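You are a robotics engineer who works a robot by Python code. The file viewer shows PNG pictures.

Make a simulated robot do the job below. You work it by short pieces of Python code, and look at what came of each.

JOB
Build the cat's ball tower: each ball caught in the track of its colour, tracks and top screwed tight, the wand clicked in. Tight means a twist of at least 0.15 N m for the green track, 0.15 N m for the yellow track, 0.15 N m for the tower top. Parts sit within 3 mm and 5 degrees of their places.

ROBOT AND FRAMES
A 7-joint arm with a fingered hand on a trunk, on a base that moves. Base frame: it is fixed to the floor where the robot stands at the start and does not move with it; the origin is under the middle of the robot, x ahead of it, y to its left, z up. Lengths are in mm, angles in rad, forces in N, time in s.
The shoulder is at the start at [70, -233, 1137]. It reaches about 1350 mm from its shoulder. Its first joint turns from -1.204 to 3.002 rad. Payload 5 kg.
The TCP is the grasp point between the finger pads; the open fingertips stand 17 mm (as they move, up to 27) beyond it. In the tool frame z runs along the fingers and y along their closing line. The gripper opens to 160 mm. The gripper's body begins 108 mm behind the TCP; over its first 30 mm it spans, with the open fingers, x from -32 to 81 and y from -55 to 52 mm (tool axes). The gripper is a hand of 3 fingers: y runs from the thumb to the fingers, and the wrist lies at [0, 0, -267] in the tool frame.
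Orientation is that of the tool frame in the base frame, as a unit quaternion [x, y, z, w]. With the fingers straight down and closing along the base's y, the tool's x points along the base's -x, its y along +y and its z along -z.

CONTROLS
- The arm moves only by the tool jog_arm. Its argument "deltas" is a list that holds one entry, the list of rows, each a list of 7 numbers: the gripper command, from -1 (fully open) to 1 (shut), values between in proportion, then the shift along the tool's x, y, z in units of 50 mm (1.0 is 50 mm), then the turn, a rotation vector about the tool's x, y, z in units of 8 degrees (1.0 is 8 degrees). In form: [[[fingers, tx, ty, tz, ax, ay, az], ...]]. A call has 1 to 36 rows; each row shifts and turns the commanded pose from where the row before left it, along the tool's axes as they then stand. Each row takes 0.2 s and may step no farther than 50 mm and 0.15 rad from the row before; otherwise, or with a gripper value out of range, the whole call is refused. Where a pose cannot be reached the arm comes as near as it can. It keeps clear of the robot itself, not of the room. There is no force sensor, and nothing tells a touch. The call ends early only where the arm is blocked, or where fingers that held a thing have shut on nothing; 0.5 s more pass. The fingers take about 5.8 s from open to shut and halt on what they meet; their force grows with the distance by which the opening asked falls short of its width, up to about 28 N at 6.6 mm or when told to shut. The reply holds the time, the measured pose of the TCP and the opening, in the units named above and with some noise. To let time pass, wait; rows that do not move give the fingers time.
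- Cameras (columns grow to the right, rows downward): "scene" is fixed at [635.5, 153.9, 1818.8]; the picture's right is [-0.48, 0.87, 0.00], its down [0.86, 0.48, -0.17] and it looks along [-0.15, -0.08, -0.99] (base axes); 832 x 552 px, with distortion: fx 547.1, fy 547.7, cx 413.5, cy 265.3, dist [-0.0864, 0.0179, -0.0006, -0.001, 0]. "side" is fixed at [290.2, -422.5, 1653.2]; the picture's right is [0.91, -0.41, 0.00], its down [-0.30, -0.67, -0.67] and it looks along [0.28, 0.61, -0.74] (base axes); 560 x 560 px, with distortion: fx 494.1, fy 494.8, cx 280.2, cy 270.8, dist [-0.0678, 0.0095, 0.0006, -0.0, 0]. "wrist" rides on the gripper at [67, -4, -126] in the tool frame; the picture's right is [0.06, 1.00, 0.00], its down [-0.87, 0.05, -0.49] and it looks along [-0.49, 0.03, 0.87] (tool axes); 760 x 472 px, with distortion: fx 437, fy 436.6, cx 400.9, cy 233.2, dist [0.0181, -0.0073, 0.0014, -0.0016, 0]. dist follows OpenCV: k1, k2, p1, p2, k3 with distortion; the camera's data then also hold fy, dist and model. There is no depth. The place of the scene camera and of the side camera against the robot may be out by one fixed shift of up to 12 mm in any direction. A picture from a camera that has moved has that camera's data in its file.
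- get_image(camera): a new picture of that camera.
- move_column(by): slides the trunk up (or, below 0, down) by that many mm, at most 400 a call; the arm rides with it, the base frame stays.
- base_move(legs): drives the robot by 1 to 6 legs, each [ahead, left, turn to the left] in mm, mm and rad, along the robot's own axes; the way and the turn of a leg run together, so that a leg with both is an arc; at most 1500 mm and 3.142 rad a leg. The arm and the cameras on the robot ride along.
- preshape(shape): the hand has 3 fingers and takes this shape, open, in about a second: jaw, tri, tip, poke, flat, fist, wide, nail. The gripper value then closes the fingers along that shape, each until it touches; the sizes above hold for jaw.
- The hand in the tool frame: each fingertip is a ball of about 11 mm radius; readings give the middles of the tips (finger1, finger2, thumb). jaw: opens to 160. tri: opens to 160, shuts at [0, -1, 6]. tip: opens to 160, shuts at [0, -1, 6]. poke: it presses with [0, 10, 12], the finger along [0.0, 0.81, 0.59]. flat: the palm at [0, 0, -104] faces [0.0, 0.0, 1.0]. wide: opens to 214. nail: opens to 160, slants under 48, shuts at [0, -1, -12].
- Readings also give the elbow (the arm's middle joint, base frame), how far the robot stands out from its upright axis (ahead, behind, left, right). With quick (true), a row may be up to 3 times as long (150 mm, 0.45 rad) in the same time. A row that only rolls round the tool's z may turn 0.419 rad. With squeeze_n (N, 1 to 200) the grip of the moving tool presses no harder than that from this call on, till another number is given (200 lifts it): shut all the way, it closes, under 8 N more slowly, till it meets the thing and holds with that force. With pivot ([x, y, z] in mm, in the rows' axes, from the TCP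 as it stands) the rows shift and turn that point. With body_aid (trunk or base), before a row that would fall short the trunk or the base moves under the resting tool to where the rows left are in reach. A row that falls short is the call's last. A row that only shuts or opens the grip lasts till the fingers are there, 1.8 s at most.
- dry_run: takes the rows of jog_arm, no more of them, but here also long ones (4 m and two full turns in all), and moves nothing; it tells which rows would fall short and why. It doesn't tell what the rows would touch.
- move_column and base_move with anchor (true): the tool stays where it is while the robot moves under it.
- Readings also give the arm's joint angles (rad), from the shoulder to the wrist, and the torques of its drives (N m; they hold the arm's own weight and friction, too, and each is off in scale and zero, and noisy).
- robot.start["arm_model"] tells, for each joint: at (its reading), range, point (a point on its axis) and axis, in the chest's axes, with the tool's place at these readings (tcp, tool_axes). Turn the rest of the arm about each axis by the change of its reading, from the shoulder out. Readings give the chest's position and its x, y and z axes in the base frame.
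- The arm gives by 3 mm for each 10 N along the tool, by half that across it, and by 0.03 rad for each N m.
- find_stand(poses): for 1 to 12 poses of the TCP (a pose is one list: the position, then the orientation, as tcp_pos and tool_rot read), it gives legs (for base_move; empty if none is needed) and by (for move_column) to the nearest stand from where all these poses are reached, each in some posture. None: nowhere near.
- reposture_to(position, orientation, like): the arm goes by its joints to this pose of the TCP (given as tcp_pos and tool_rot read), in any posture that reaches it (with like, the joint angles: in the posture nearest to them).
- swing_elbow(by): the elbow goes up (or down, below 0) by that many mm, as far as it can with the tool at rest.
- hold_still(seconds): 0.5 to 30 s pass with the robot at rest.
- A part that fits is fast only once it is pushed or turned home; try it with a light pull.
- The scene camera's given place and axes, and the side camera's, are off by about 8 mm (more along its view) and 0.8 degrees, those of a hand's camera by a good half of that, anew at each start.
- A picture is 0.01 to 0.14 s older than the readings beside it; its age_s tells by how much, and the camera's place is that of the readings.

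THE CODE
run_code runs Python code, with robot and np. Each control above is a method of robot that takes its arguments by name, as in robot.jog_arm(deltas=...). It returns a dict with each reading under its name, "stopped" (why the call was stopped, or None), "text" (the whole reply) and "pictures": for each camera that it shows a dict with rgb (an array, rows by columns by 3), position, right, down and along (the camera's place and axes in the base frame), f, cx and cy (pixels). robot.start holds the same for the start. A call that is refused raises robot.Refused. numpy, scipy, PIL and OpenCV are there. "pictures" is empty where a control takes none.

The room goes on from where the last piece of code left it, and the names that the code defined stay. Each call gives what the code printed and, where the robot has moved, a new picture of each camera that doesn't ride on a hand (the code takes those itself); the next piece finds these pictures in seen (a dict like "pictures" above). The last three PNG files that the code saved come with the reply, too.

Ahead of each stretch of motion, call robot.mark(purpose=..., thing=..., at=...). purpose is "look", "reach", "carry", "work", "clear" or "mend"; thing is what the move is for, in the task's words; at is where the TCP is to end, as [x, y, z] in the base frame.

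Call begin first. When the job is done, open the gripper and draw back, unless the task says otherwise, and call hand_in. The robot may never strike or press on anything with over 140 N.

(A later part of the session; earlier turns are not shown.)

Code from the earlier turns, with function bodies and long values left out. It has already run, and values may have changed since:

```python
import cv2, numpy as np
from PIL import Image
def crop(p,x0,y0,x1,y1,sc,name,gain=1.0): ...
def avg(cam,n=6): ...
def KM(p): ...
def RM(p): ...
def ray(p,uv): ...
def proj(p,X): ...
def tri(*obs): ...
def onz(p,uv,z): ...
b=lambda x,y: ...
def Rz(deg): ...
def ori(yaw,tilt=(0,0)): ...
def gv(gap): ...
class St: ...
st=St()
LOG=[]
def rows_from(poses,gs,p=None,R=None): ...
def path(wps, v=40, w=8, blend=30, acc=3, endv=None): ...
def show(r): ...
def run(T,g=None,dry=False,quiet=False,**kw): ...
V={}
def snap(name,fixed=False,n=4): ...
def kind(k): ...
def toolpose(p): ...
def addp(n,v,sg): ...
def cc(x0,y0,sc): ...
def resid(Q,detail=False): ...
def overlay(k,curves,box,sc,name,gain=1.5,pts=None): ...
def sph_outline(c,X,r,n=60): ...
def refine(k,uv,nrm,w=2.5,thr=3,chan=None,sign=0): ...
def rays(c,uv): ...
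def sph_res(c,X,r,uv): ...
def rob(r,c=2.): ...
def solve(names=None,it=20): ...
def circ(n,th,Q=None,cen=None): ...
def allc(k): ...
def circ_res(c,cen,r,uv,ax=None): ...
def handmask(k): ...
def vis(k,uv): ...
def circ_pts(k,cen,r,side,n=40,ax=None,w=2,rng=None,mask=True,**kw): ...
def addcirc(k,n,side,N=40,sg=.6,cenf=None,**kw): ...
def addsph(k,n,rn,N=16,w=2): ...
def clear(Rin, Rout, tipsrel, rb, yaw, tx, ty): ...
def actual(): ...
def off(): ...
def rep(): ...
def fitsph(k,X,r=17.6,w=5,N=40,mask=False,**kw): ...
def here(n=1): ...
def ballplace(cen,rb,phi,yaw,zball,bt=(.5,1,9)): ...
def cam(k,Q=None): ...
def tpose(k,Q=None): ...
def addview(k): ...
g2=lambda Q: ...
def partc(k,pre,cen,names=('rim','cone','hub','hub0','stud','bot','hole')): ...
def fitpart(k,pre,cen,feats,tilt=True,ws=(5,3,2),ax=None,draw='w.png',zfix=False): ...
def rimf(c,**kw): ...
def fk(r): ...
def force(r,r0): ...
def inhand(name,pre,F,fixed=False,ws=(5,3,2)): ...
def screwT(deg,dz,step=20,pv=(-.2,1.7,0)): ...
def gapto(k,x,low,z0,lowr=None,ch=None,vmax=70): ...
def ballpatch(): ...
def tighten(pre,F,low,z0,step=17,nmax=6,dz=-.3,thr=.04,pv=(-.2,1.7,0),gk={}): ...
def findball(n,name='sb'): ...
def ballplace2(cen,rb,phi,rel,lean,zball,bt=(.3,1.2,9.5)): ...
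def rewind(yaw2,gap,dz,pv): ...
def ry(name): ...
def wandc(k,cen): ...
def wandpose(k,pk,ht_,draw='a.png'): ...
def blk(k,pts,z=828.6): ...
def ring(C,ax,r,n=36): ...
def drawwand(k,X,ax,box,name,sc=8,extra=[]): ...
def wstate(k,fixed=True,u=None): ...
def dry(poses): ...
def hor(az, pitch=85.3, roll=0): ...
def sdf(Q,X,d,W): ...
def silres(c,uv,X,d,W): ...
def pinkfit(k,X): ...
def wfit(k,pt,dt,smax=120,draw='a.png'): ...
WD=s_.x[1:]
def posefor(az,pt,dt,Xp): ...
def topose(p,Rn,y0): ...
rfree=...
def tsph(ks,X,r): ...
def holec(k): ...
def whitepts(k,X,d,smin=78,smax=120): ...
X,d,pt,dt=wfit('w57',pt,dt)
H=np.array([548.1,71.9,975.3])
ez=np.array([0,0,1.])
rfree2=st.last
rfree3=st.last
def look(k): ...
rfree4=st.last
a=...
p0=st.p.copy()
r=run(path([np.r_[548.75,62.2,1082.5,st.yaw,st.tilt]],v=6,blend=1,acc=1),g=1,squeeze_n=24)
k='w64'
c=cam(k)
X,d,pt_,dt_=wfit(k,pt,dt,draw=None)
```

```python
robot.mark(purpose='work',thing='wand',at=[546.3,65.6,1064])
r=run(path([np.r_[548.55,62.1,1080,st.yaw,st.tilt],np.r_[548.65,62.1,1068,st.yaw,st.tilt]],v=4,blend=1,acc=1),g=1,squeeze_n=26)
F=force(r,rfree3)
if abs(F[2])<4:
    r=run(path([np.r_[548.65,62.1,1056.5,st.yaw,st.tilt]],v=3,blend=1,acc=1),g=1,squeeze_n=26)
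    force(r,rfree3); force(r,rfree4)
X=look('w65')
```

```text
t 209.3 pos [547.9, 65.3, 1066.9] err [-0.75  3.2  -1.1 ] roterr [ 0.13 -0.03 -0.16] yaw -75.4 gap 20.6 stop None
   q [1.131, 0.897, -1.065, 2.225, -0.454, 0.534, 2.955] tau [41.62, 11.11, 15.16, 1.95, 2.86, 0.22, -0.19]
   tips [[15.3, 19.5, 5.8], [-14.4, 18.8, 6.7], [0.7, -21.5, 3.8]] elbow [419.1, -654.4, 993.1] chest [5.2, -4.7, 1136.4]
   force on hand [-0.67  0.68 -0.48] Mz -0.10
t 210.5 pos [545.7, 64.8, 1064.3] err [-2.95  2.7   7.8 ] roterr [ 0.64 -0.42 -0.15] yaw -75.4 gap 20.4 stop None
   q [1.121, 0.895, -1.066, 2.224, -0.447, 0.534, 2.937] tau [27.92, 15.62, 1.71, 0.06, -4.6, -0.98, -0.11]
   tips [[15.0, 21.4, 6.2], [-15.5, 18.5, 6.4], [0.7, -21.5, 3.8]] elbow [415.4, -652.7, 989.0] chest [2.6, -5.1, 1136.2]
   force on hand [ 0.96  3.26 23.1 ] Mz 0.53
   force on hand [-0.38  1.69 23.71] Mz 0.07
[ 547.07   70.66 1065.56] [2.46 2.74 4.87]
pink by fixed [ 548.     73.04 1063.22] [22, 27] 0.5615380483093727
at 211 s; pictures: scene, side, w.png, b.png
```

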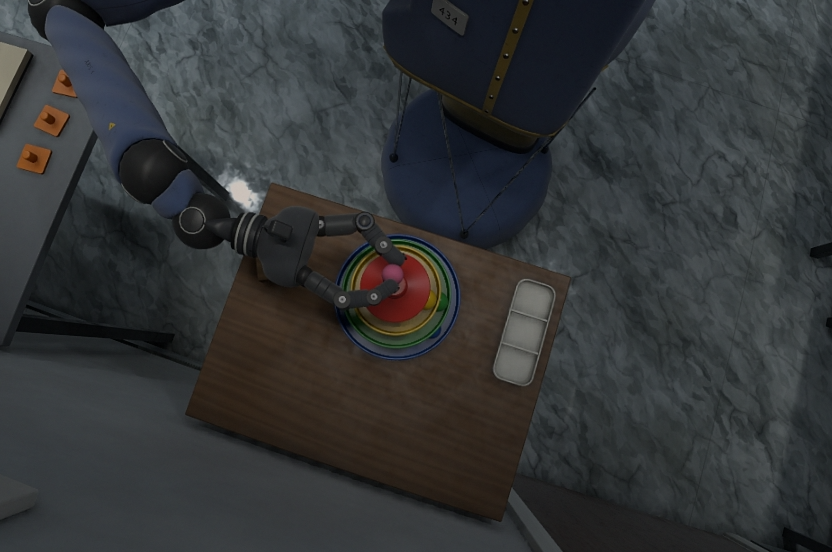

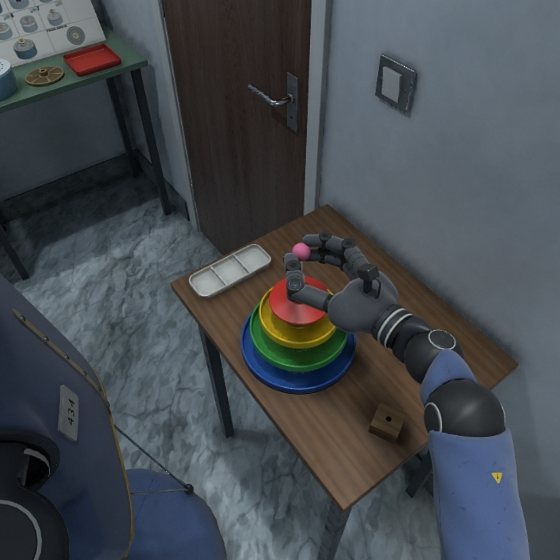

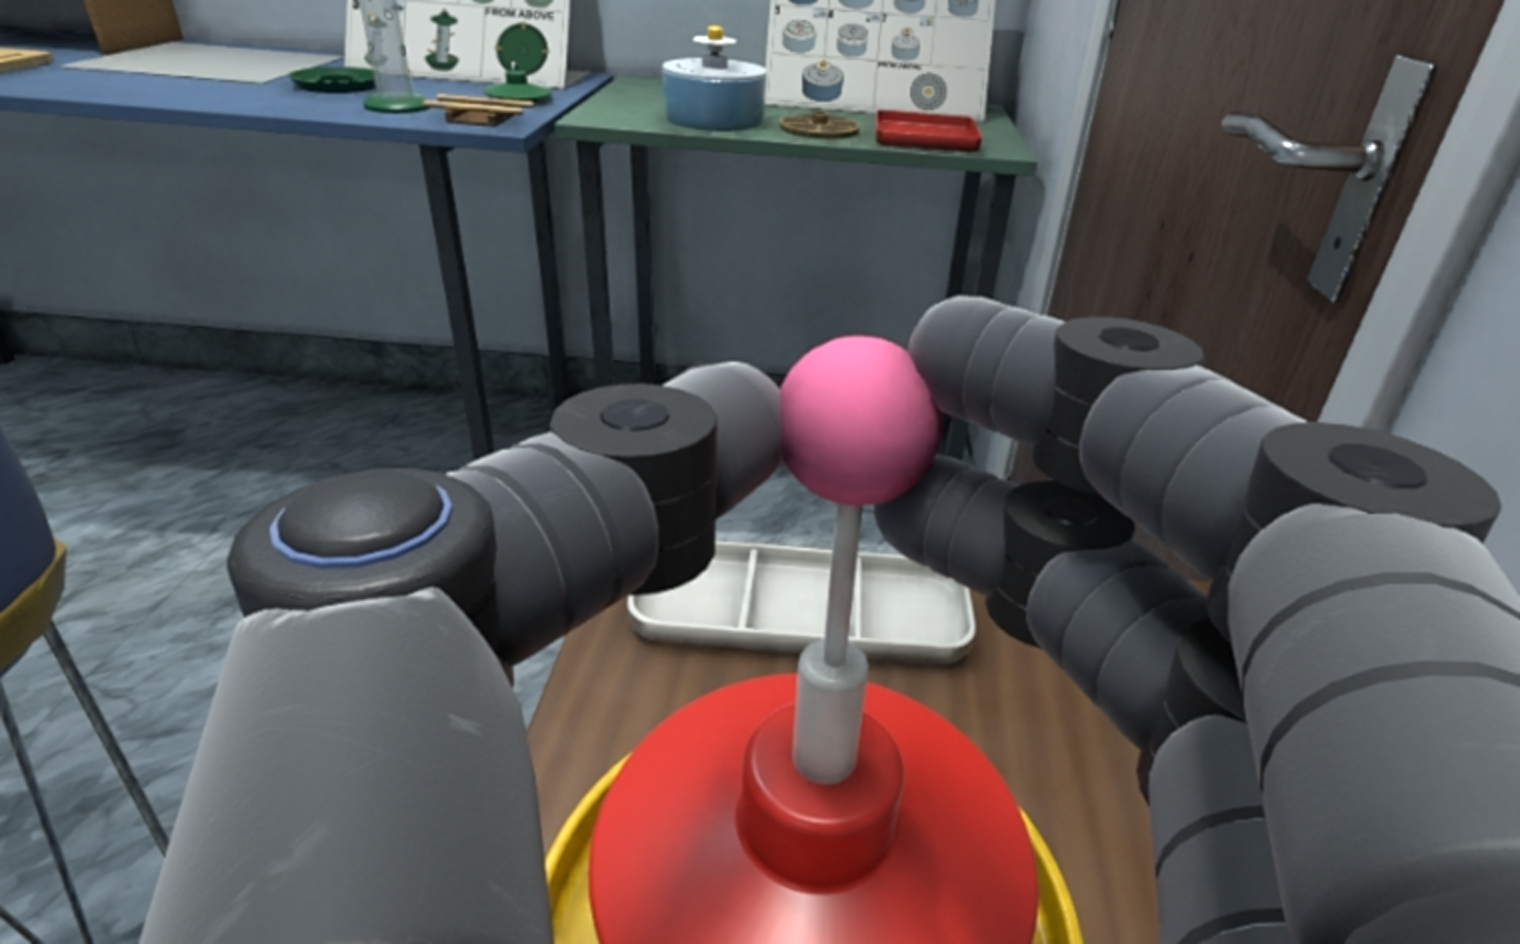

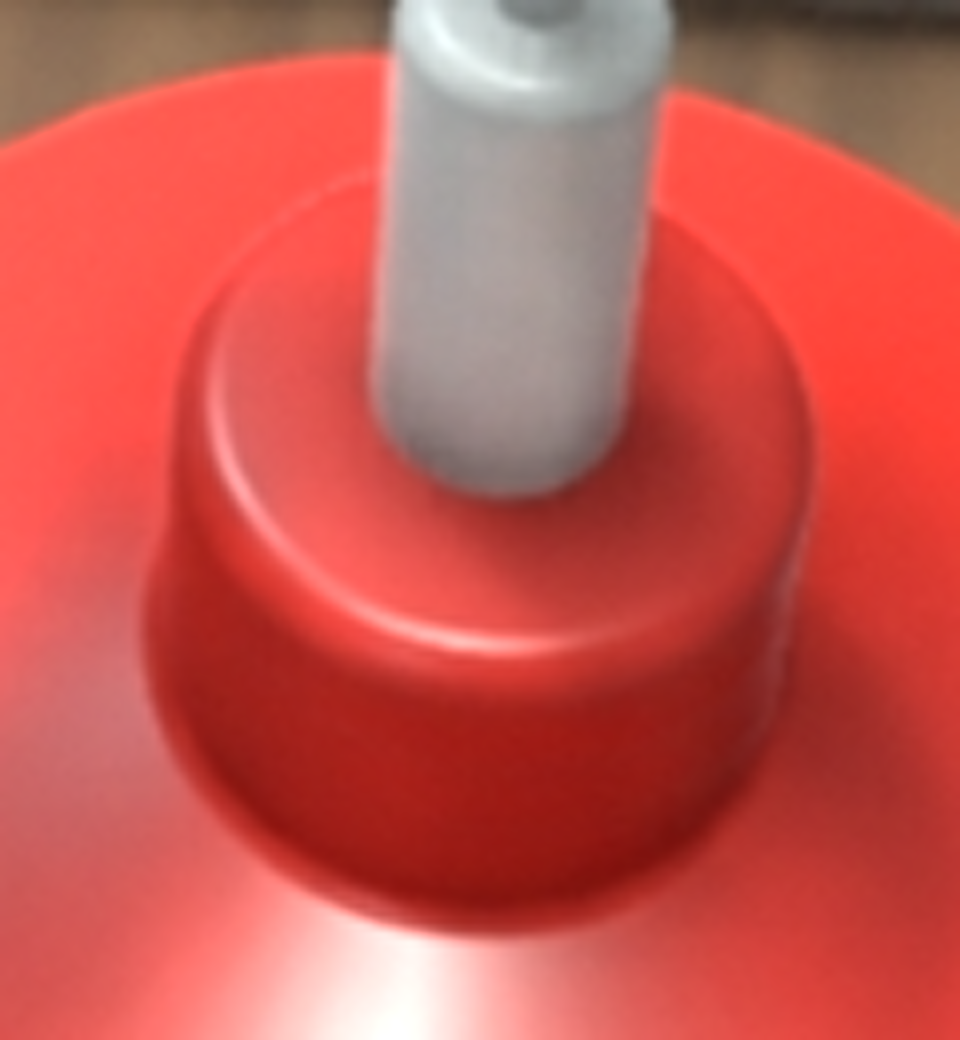

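```python
robot.mark(purpose='work',thing='wand',at=[546.3,65.6,1066])
r=run(path([np.r_[548.65,62.1,1066.5,st.yaw,st.tilt]],v=3,blend=1,acc=2),g=1,squeeze_n=26)
force(r,rfree3); force(r,rfree4); force(r,V['w63']['r'])
X=look('w66')
```

```text
t 211.8 pos [547.3, 64.2, 1063.9] err [-1.35  2.1  -2.6 ] roterr [ 0.13 -0.04 -0.39] yaw -75.4 gap 20.3 stop None
   q [1.126, 0.895, -1.063, 2.225, -0.456, 0.532, 2.951] tau [43.06, 11.59, 16.1, 2.58, 3.05, 0.51, -0.13]
   tips [[15.0, 21.4, 6.2], [-15.5, 18.5, 6.4], [0.7, -21.5, 3.8]] elbow [419.4, -649.6, 990.2] chest [5.4, -5.1, 1135.9]
   force on hand [ 1.54  3.51 -1.74] Mz 0.44
   force on hand [ 0.3   2.04 -1.12] Mz 0.02
   force on hand [ 1.72  4.13 -1.73] Mz 0.46
[ 548.66   71.4  1065.13] [1.8  2.74 5.02]
pink by fixed [ 548.52   73.29 1063.28] [22, 26] 0.5643934773237104
at 212 s; pictures: scene, side, w.png, b.png
```

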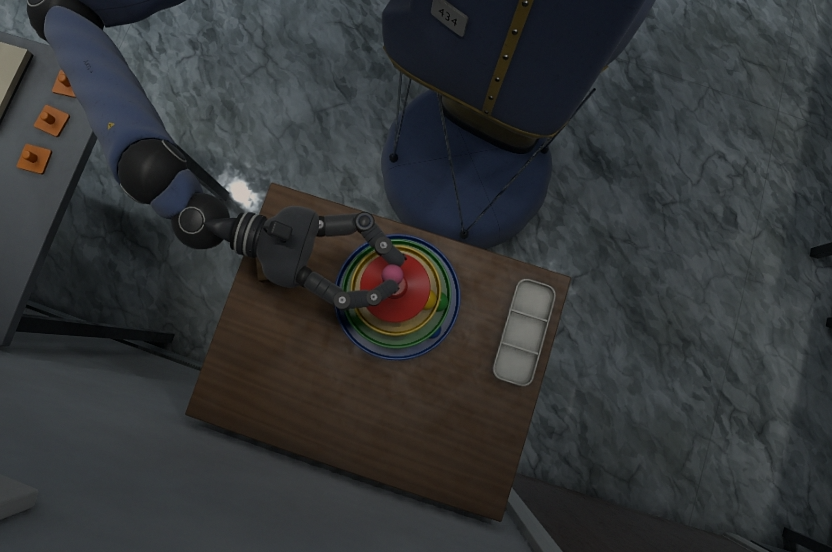

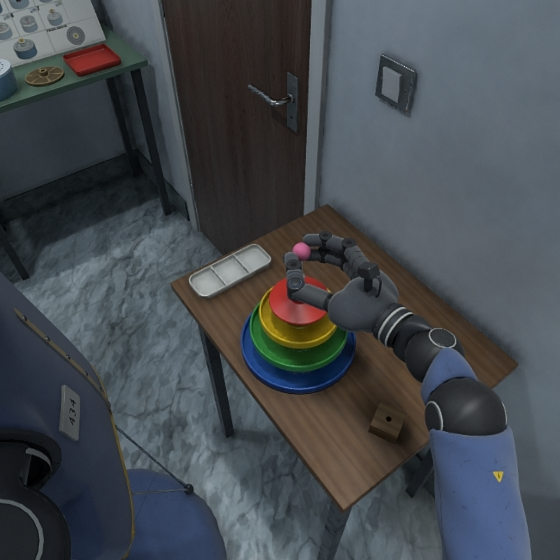

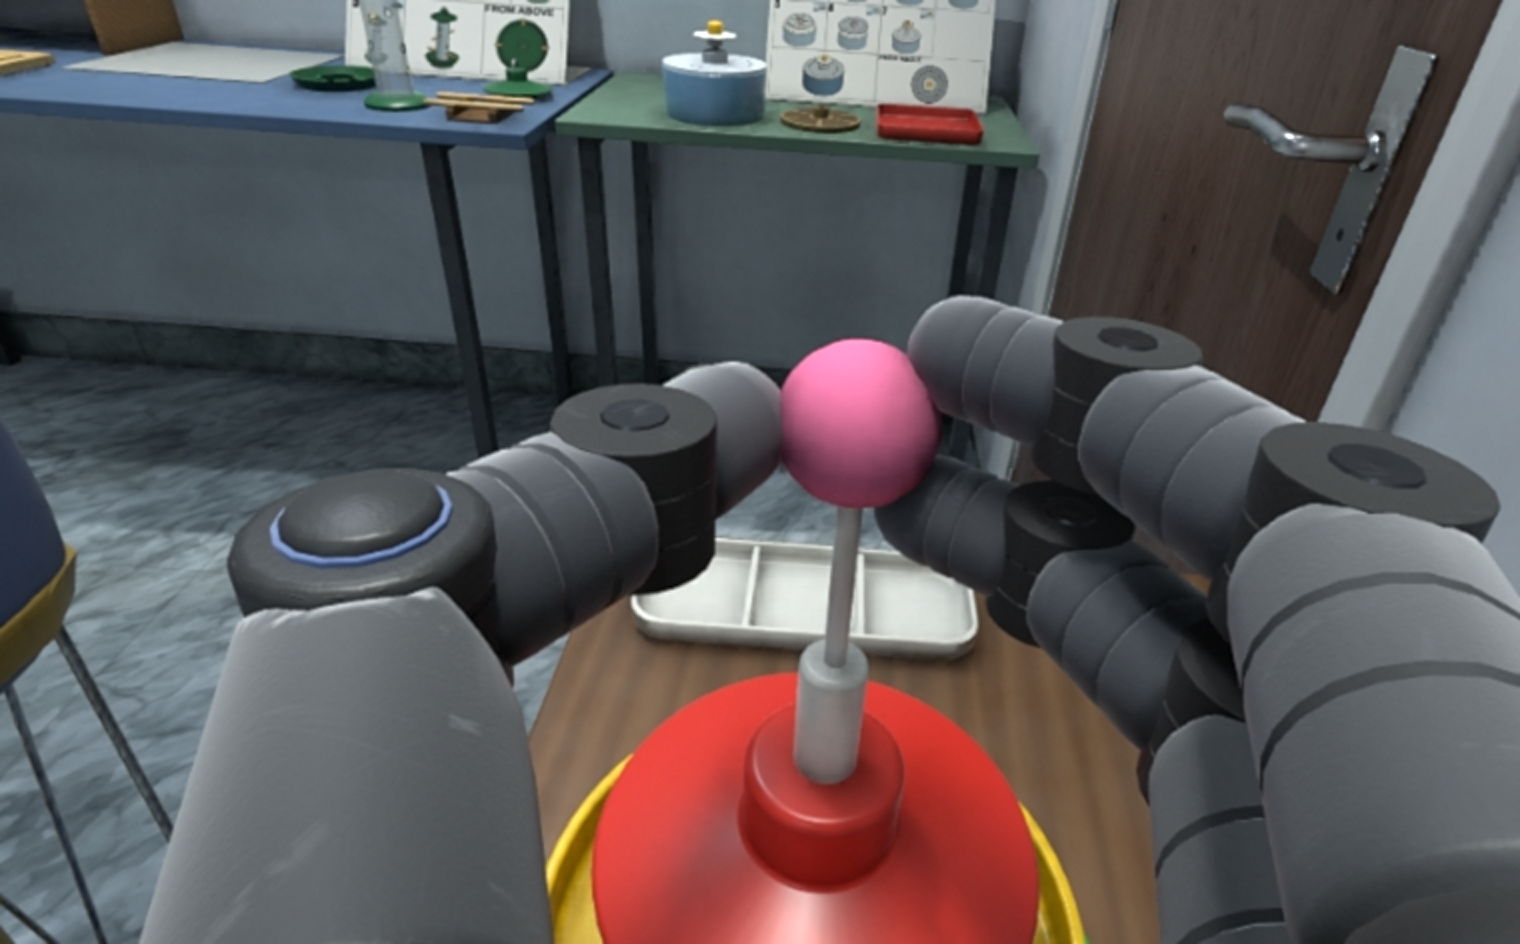

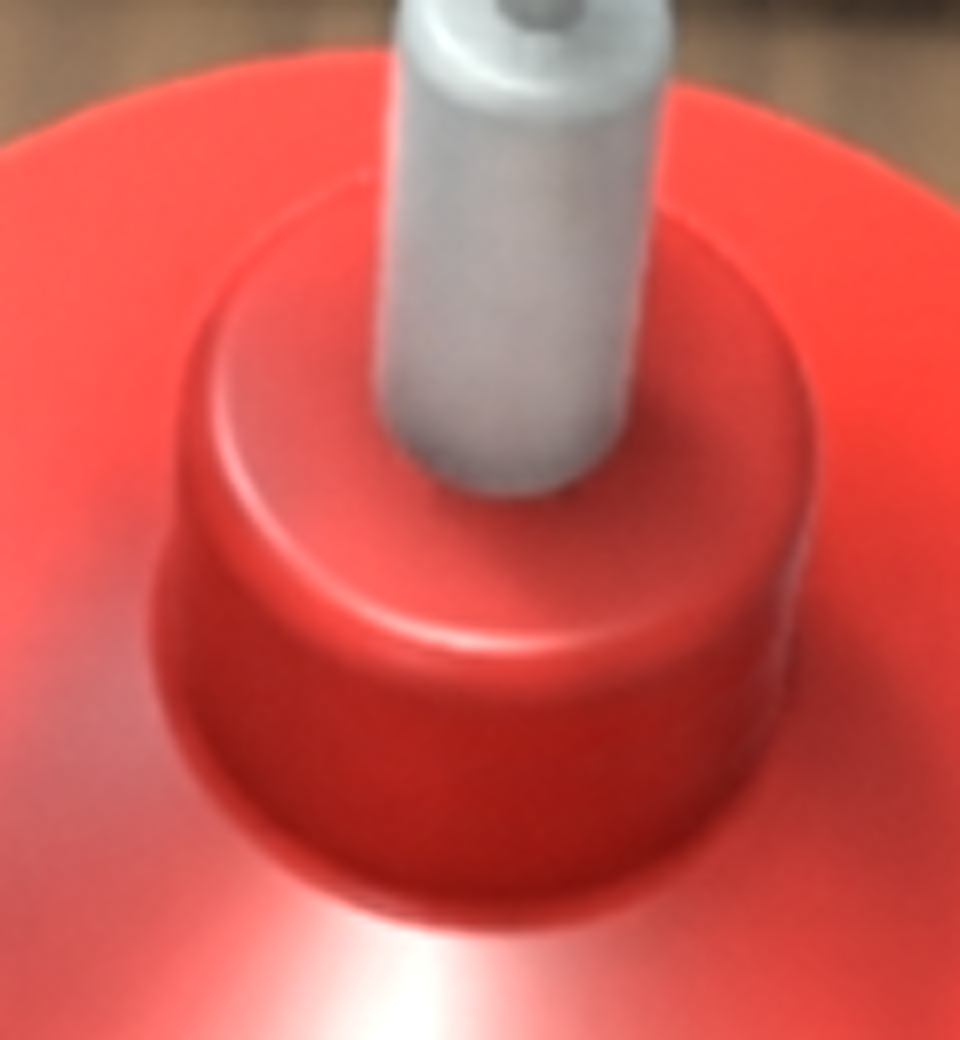

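```python
def avt(n=8):
    rs=[robot.get_image(camera='wrist') for _ in range(n)]
    if 'joint torques' not in rs[0]: print(rs[0].keys()); return None
    T=np.array([r['joint torques'] for r in rs]); print(T.mean(0),T.std(0)); print(np.mean([r['tcp_pos'] for r in rs],0))
    r=dict(rs[-1]); r['joint torques']=T.mean(0); return r
ra=avt()
base=dict(rfree4); base['joint torques']=np.mean([V[k]['r']['joint torques'] for k in('w59','w60','w63')]+[LOG[-3][1]['joint torques']],0); print(base['joint torques'])
if ra: force(ra,base)
```

```text
dict_keys(['stopped', 'text', 'taken', 'pictures'])
[41.59 10.73 14.75  2.1   2.79  0.24 -0.16]
at 212 s; pictures: none, as the robot has not moved
```

```python
force(st.last,base)
r=run([np.r_[548.65,62.1,1067.5,st.yaw,st.tilt]],g=1,squeeze_n=26)
force(r,base)
X=look('w67')
```

```text
force on hand [ 1.45  3.13 -1.46] Mz 0.37
t 212.5 pos [547.2, 65.0, 1067.3] err [-1.45  2.9  -0.2 ] roterr [ 0.2  -0.09 -0.45] yaw -75.4 gap 20.3 stop None
   q [1.127, 0.897, -1.059, 2.227, -0.456, 0.532, 2.953] tau [40.79, 10.36, 14.58, 2.11, 2.71, 0.4, -0.14]
   tips [[15.0, 21.4, 6.2], [-15.5, 18.5, 6.4], [0.7, -21.5, 3.8]] elbow [417.3, -652.0, 991.1] chest [5.1, -5.4, 1136.3]
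   force on hand [0.43 0.17 0.2 ] Mz -0.03
[ 548.13   70.41 1068.51] [1.82 2.75 5.  ]
pink by fixed [ 547.91   72.25 1065.9 ] [22, 25] 0.5117973848068382
at 212 s; pictures: scene, side, w.png, b.png
```

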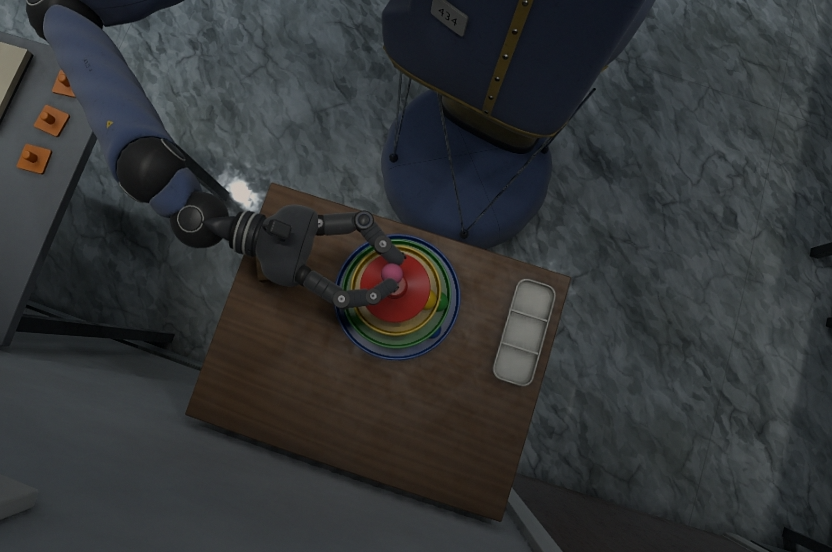

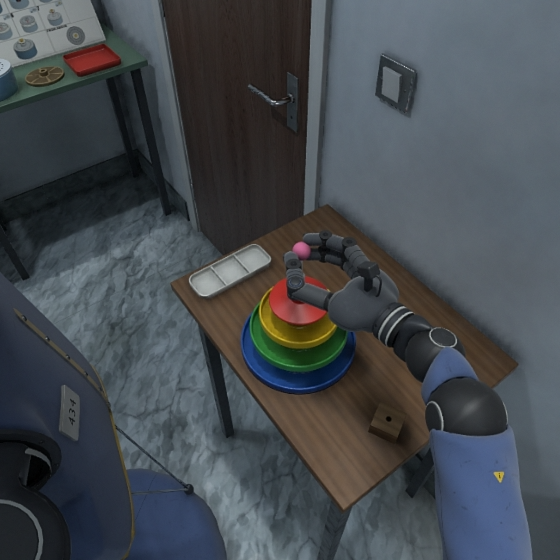

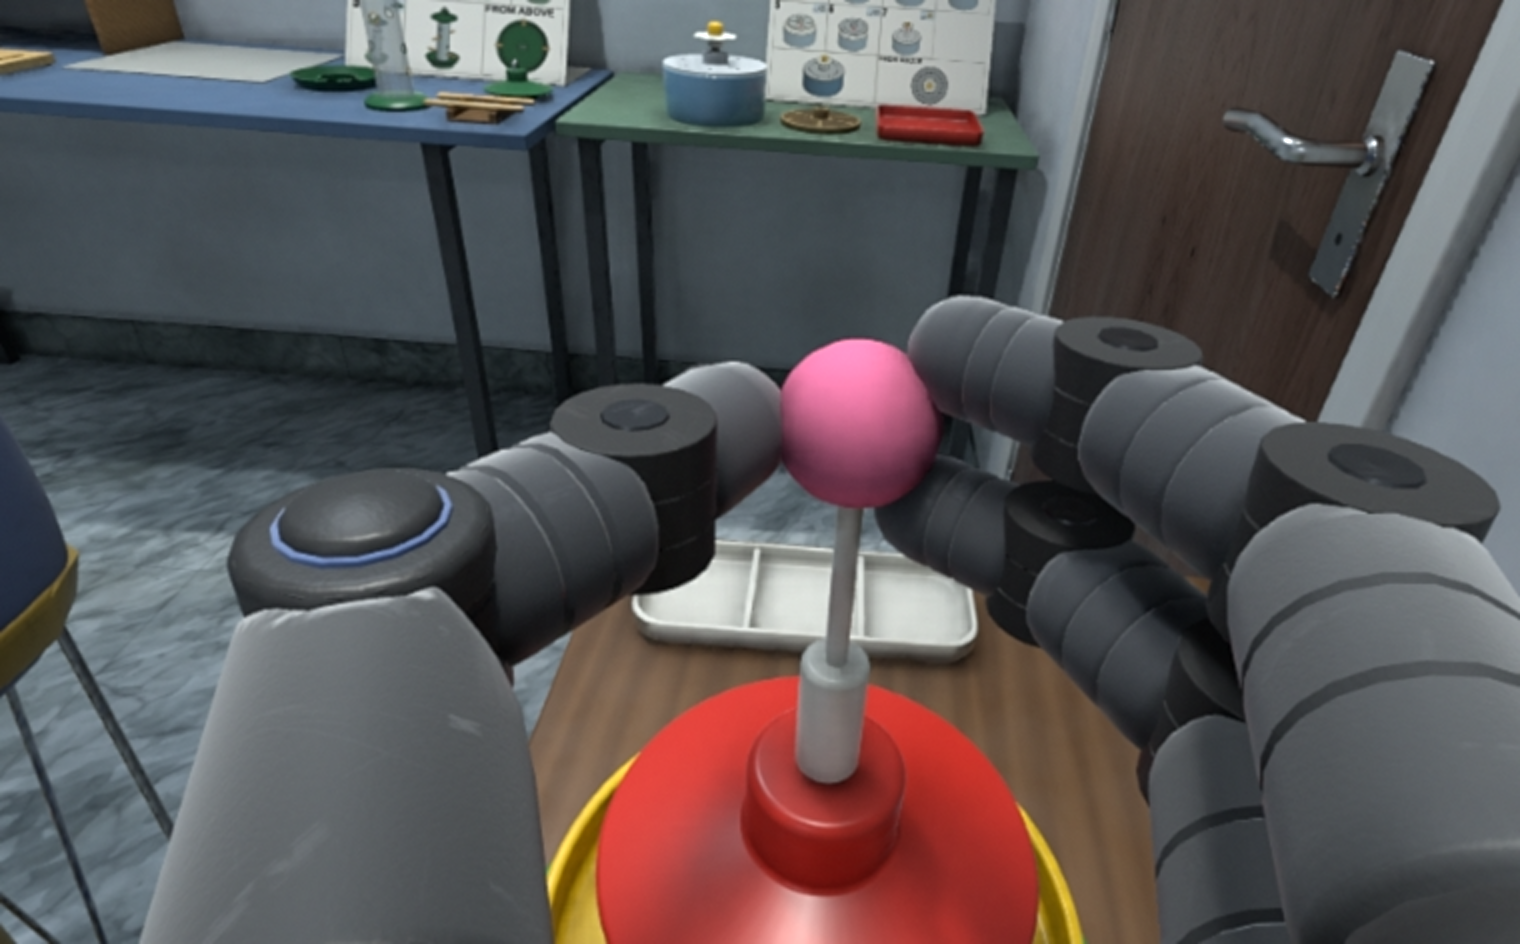

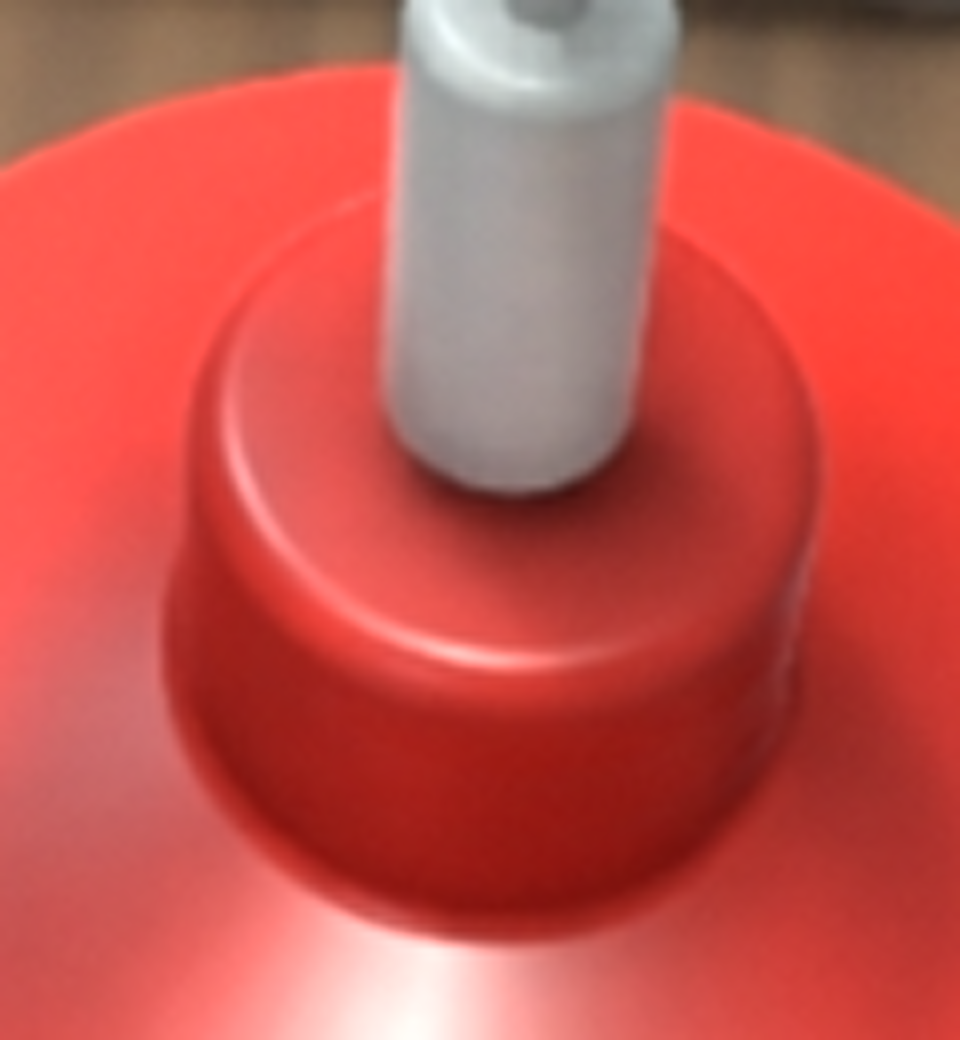

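```python
robot.mark(purpose='work',thing='wand',at=[547,65.6,1064])
r=run(path([np.r_[548.65,62.1,1082.5,st.yaw,st.tilt]],v=6,blend=1,acc=1),g=1,squeeze_n=26,quiet=True)
snap('w68',fixed=True); addview('w68')
k='w68'; c=cam(k)
X,d,pt_,dt_=wfit(k,pt,dt,draw=None)
tsph([k+'_scene',k+'_side'],X,14.9)
overlay(k,[proj(c,ring(H,ez,5.8)),proj(c,ring(H-[0,0,1.5],ez,4.3)),proj(c,ring(H-[0,0,2],ez,19)),proj(c,ring(X+d*(WD[2]-1),d,3.7))],(370,365,450,440),12,'a.png',1.8)
tip=X+WD[2]*d
if np.linalg.norm(tip[:2]-H[:2])<2.3:
    r=run(path([np.r_[548.55,62.1,1079,st.yaw,st.tilt],np.r_[548.9,62.7,1066.0,st.yaw,st.tilt]],v=4,blend=1,acc=1),g=1,squeeze_n=26)
    F=force(r,base); X=look('w69')
    for i,z in enumerate((1065.1,1064.2)):
        if abs(F[2])>12: break
        r=run([np.r_[548.9,62.7,z,st.yaw,st.tilt]],g=1,squeeze_n=26); F=force(r,base); X=look('w7%d'%i)
```

```text
w68 pink tool [1.82 2.76 5.22] dir tool deg [0.51 4.13] world deg [ 0.4  -0.17] pink [ 548.17   71.21 1083.27] tip [548.91  70.91 978.18] rms 0.20 -0.13082583730188393
pink by fixed [ 548.34   72.53 1080.76] [23, 26] 0.6000930607899458
t 215.6 pos [546.1, 65.1, 1065.0] err [-2.8  2.4 -1. ] roterr [ 0.03 -0.16 -0.16] yaw -75.4 gap 20.1 stop None
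   q [1.121, 0.894, -1.054, 2.225, -0.463, 0.532, 2.948] tau [41.13, 10.45, 14.26, 2.49, 2.4, 0.4, -0.12]
   tips [[15.0, 21.4, 6.2], [-15.5, 18.5, 6.4], [0.7, -21.5, 3.8]] elbow [415.5, -648.3, 989.4] chest [5.1, -5.4, 1136.3]
   force on hand [1.4  0.63 0.96] Mz 0.21
[ 547.82   71.54 1066.39] [1.91 2.82 5.13]
pink by fixed [ 548.51   73.08 1064.01] [21, 26] 0.5241543445336716
t 215.9 pos [546.2, 65.3, 1064.5] err [-2.7  2.6 -0.6] roterr [ 0.13 -0.04 -0.39] yaw -75.4 gap 20.2 stop None
   q [1.121, 0.894, -1.056, 2.225, -0.463, 0.532, 2.948] tau [42.57, 11.35, 15.02, 2.93, 2.84, 0.41, -0.11]
   tips [[15.0, 21.4, 6.2], [-15.5, 18.5, 6.4], [0.7, -21.5, 3.8]] elbow [415.5, -648.3, 989.4] chest [5.3, -5.3, 1136.2]
   force on hand [ 2.16  1.88 -0.6 ] Mz 0.54
[ 547.87   71.91 1065.78] [1.79 2.82 5.29]
pink by fixed [ 548.55   73.44 1063.31] [21, 26] 0.5198770338060347
t 216.3 pos [547.1, 67.0, 1064.4] err [-1.8  4.3  0.2] roterr [ 0.14 -0.15 -0.27] yaw -75.4 gap 20.2 stop None
   q [1.121, 0.892, -1.056, 2.225, -0.463, 0.531, 2.946] tau [40.05, 11.57, 13.29, 2.38, 1.94, 0.16, -0.15]
   tips [[15.0, 21.4, 6.2], [-15.5, 18.5, 6.4], [0.7, -21.5, 3.8]] elbow [420.9, -646.1, 988.2] chest [5.2, -5.4, 1136.3]
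   force on hand [0.84 0.66 2.59] Mz 0.20
[ 547.62   72.7  1065.69] [1.92 2.79 5.18]
pink by fixed [ 548.59   73.8  1063.25] [22, 27] 0.5987839456173686
at 216 s; pictures: scene, side, a.png, w.png, b.png
```

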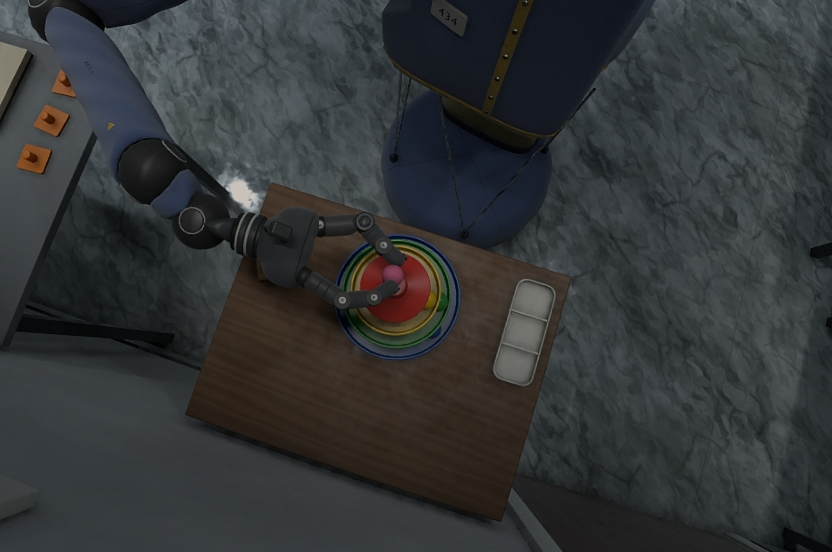

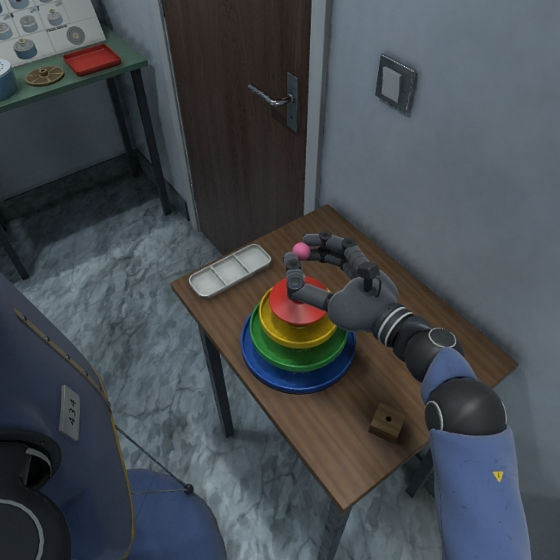

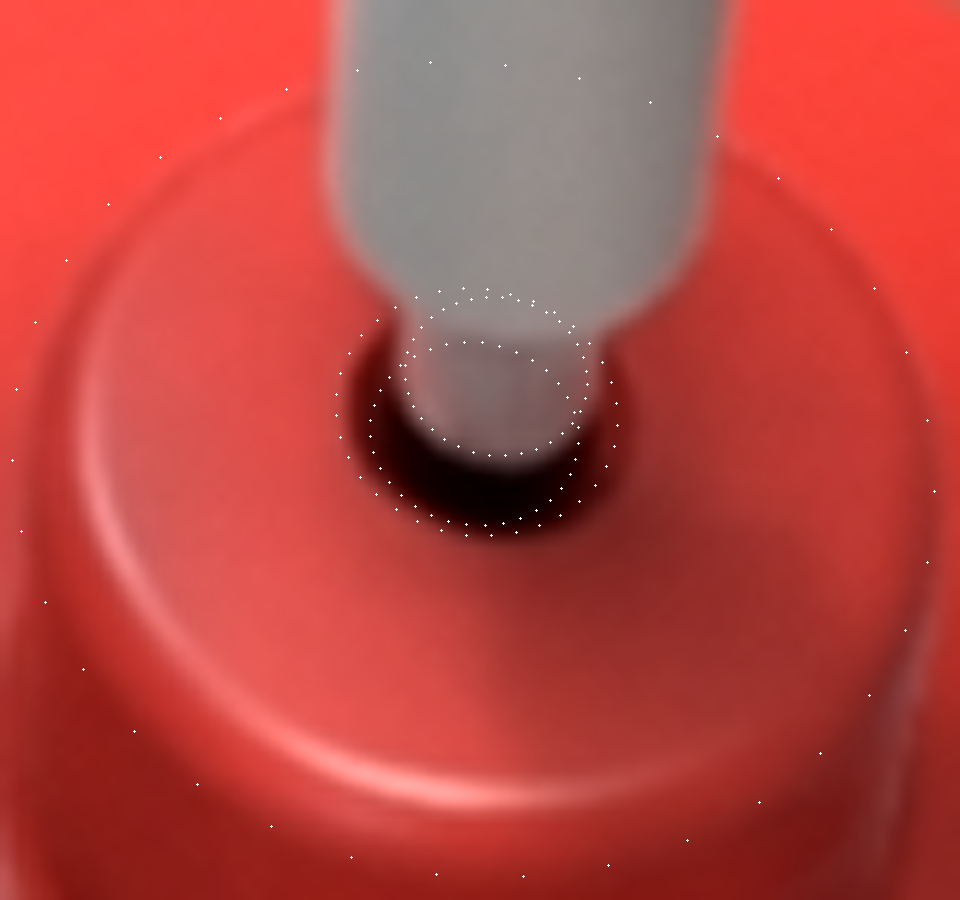

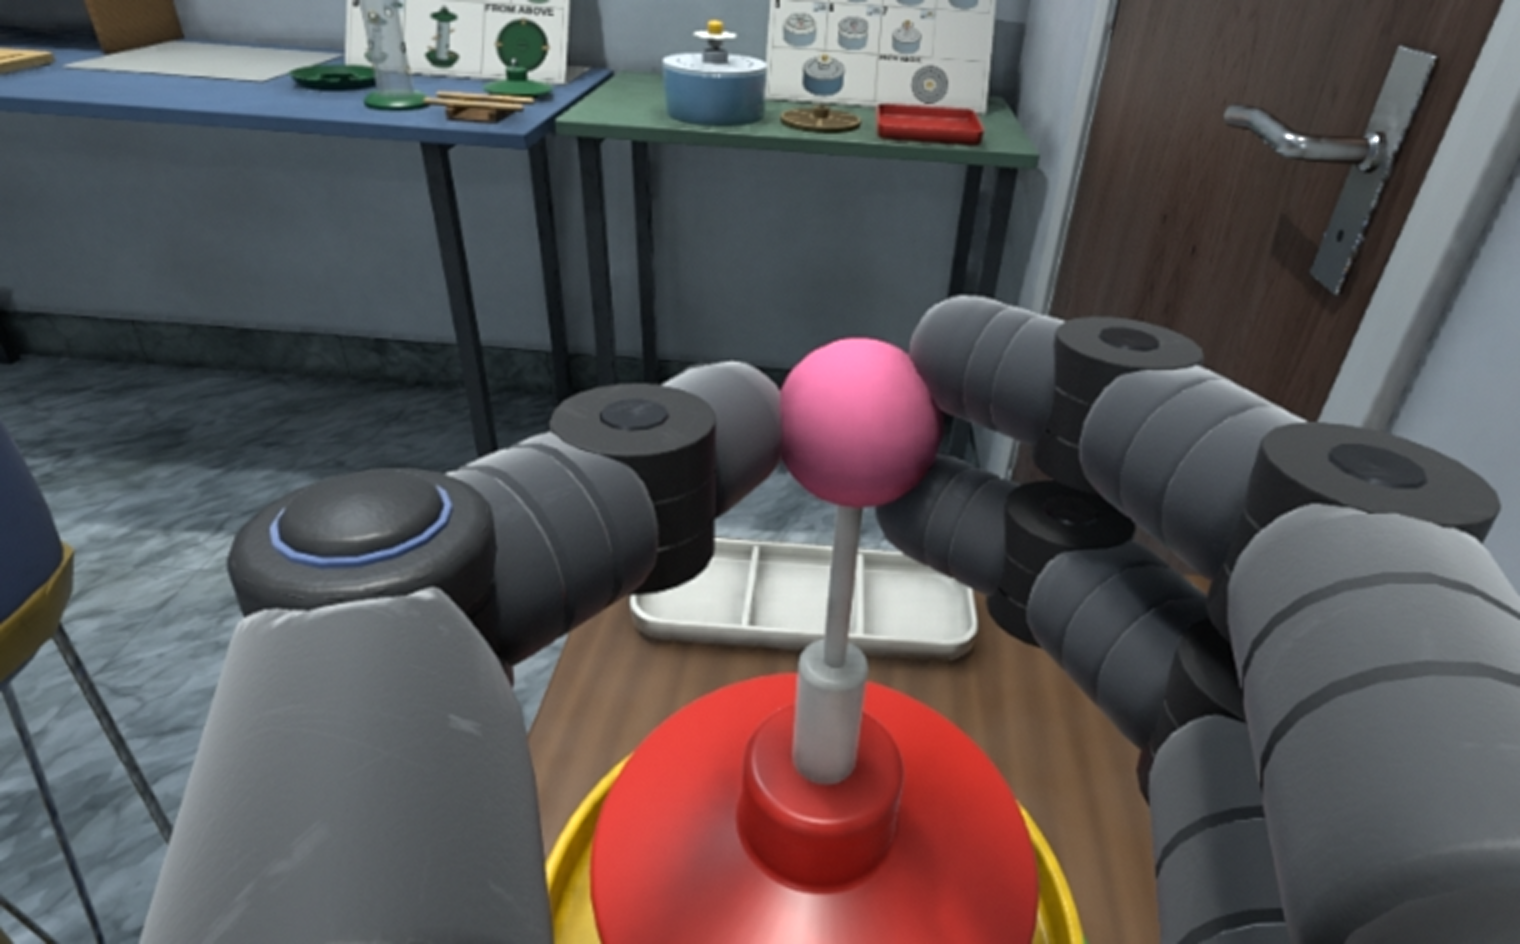

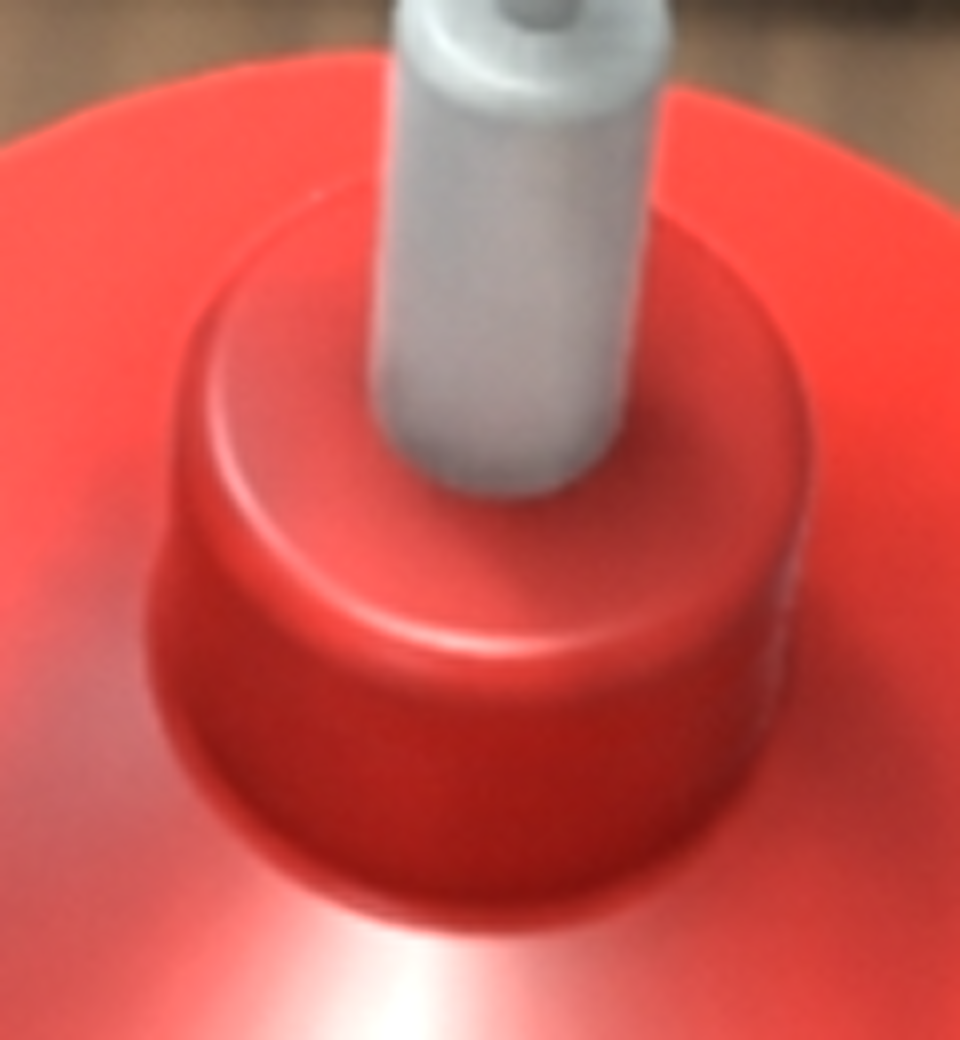

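```python
robot.mark(purpose='work',thing='wand',at=[546.5,65.6,1063])
T=path([np.r_[548.9,62.7,1054.0,st.yaw,st.tilt]],v=3,blend=1,acc=1); T=np.vstack([T,T[-1:],T[-1:],T[-1:]])
r=run(T,g=1,squeeze_n=28)
force(r,base); X=look('w72')
```

```text
t 217.9 pos [546.2, 66.4, 1062.7] err [-2.7  3.7  8.7] roterr [ 0.67 -0.65 -0.14] yaw -75.4 gap 20.2 stop None
   q [1.117, 0.895, -1.07, 2.22, -0.445, 0.536, 2.929] tau [25.52, 16.55, -1.8, 0.4, -6.46, -1.13, -0.07]
   tips [[15.0, 21.4, 6.2], [-14.8, 17.5, 4.5], [0.7, -21.5, 3.8]] elbow [419.8, -653.3, 986.9] chest [1.1, -4.6, 1136.5]
   force on hand [ 2.92  3.63 29.04] Mz 0.84
[ 547.65   71.93 1064.98] [3.26 2.85 4.81]
pink by fixed [ 548.57   73.2  1063.11] [21, 27] 0.5281833669107548
at 218 s; pictures: scene, side, w.png, b.png
```

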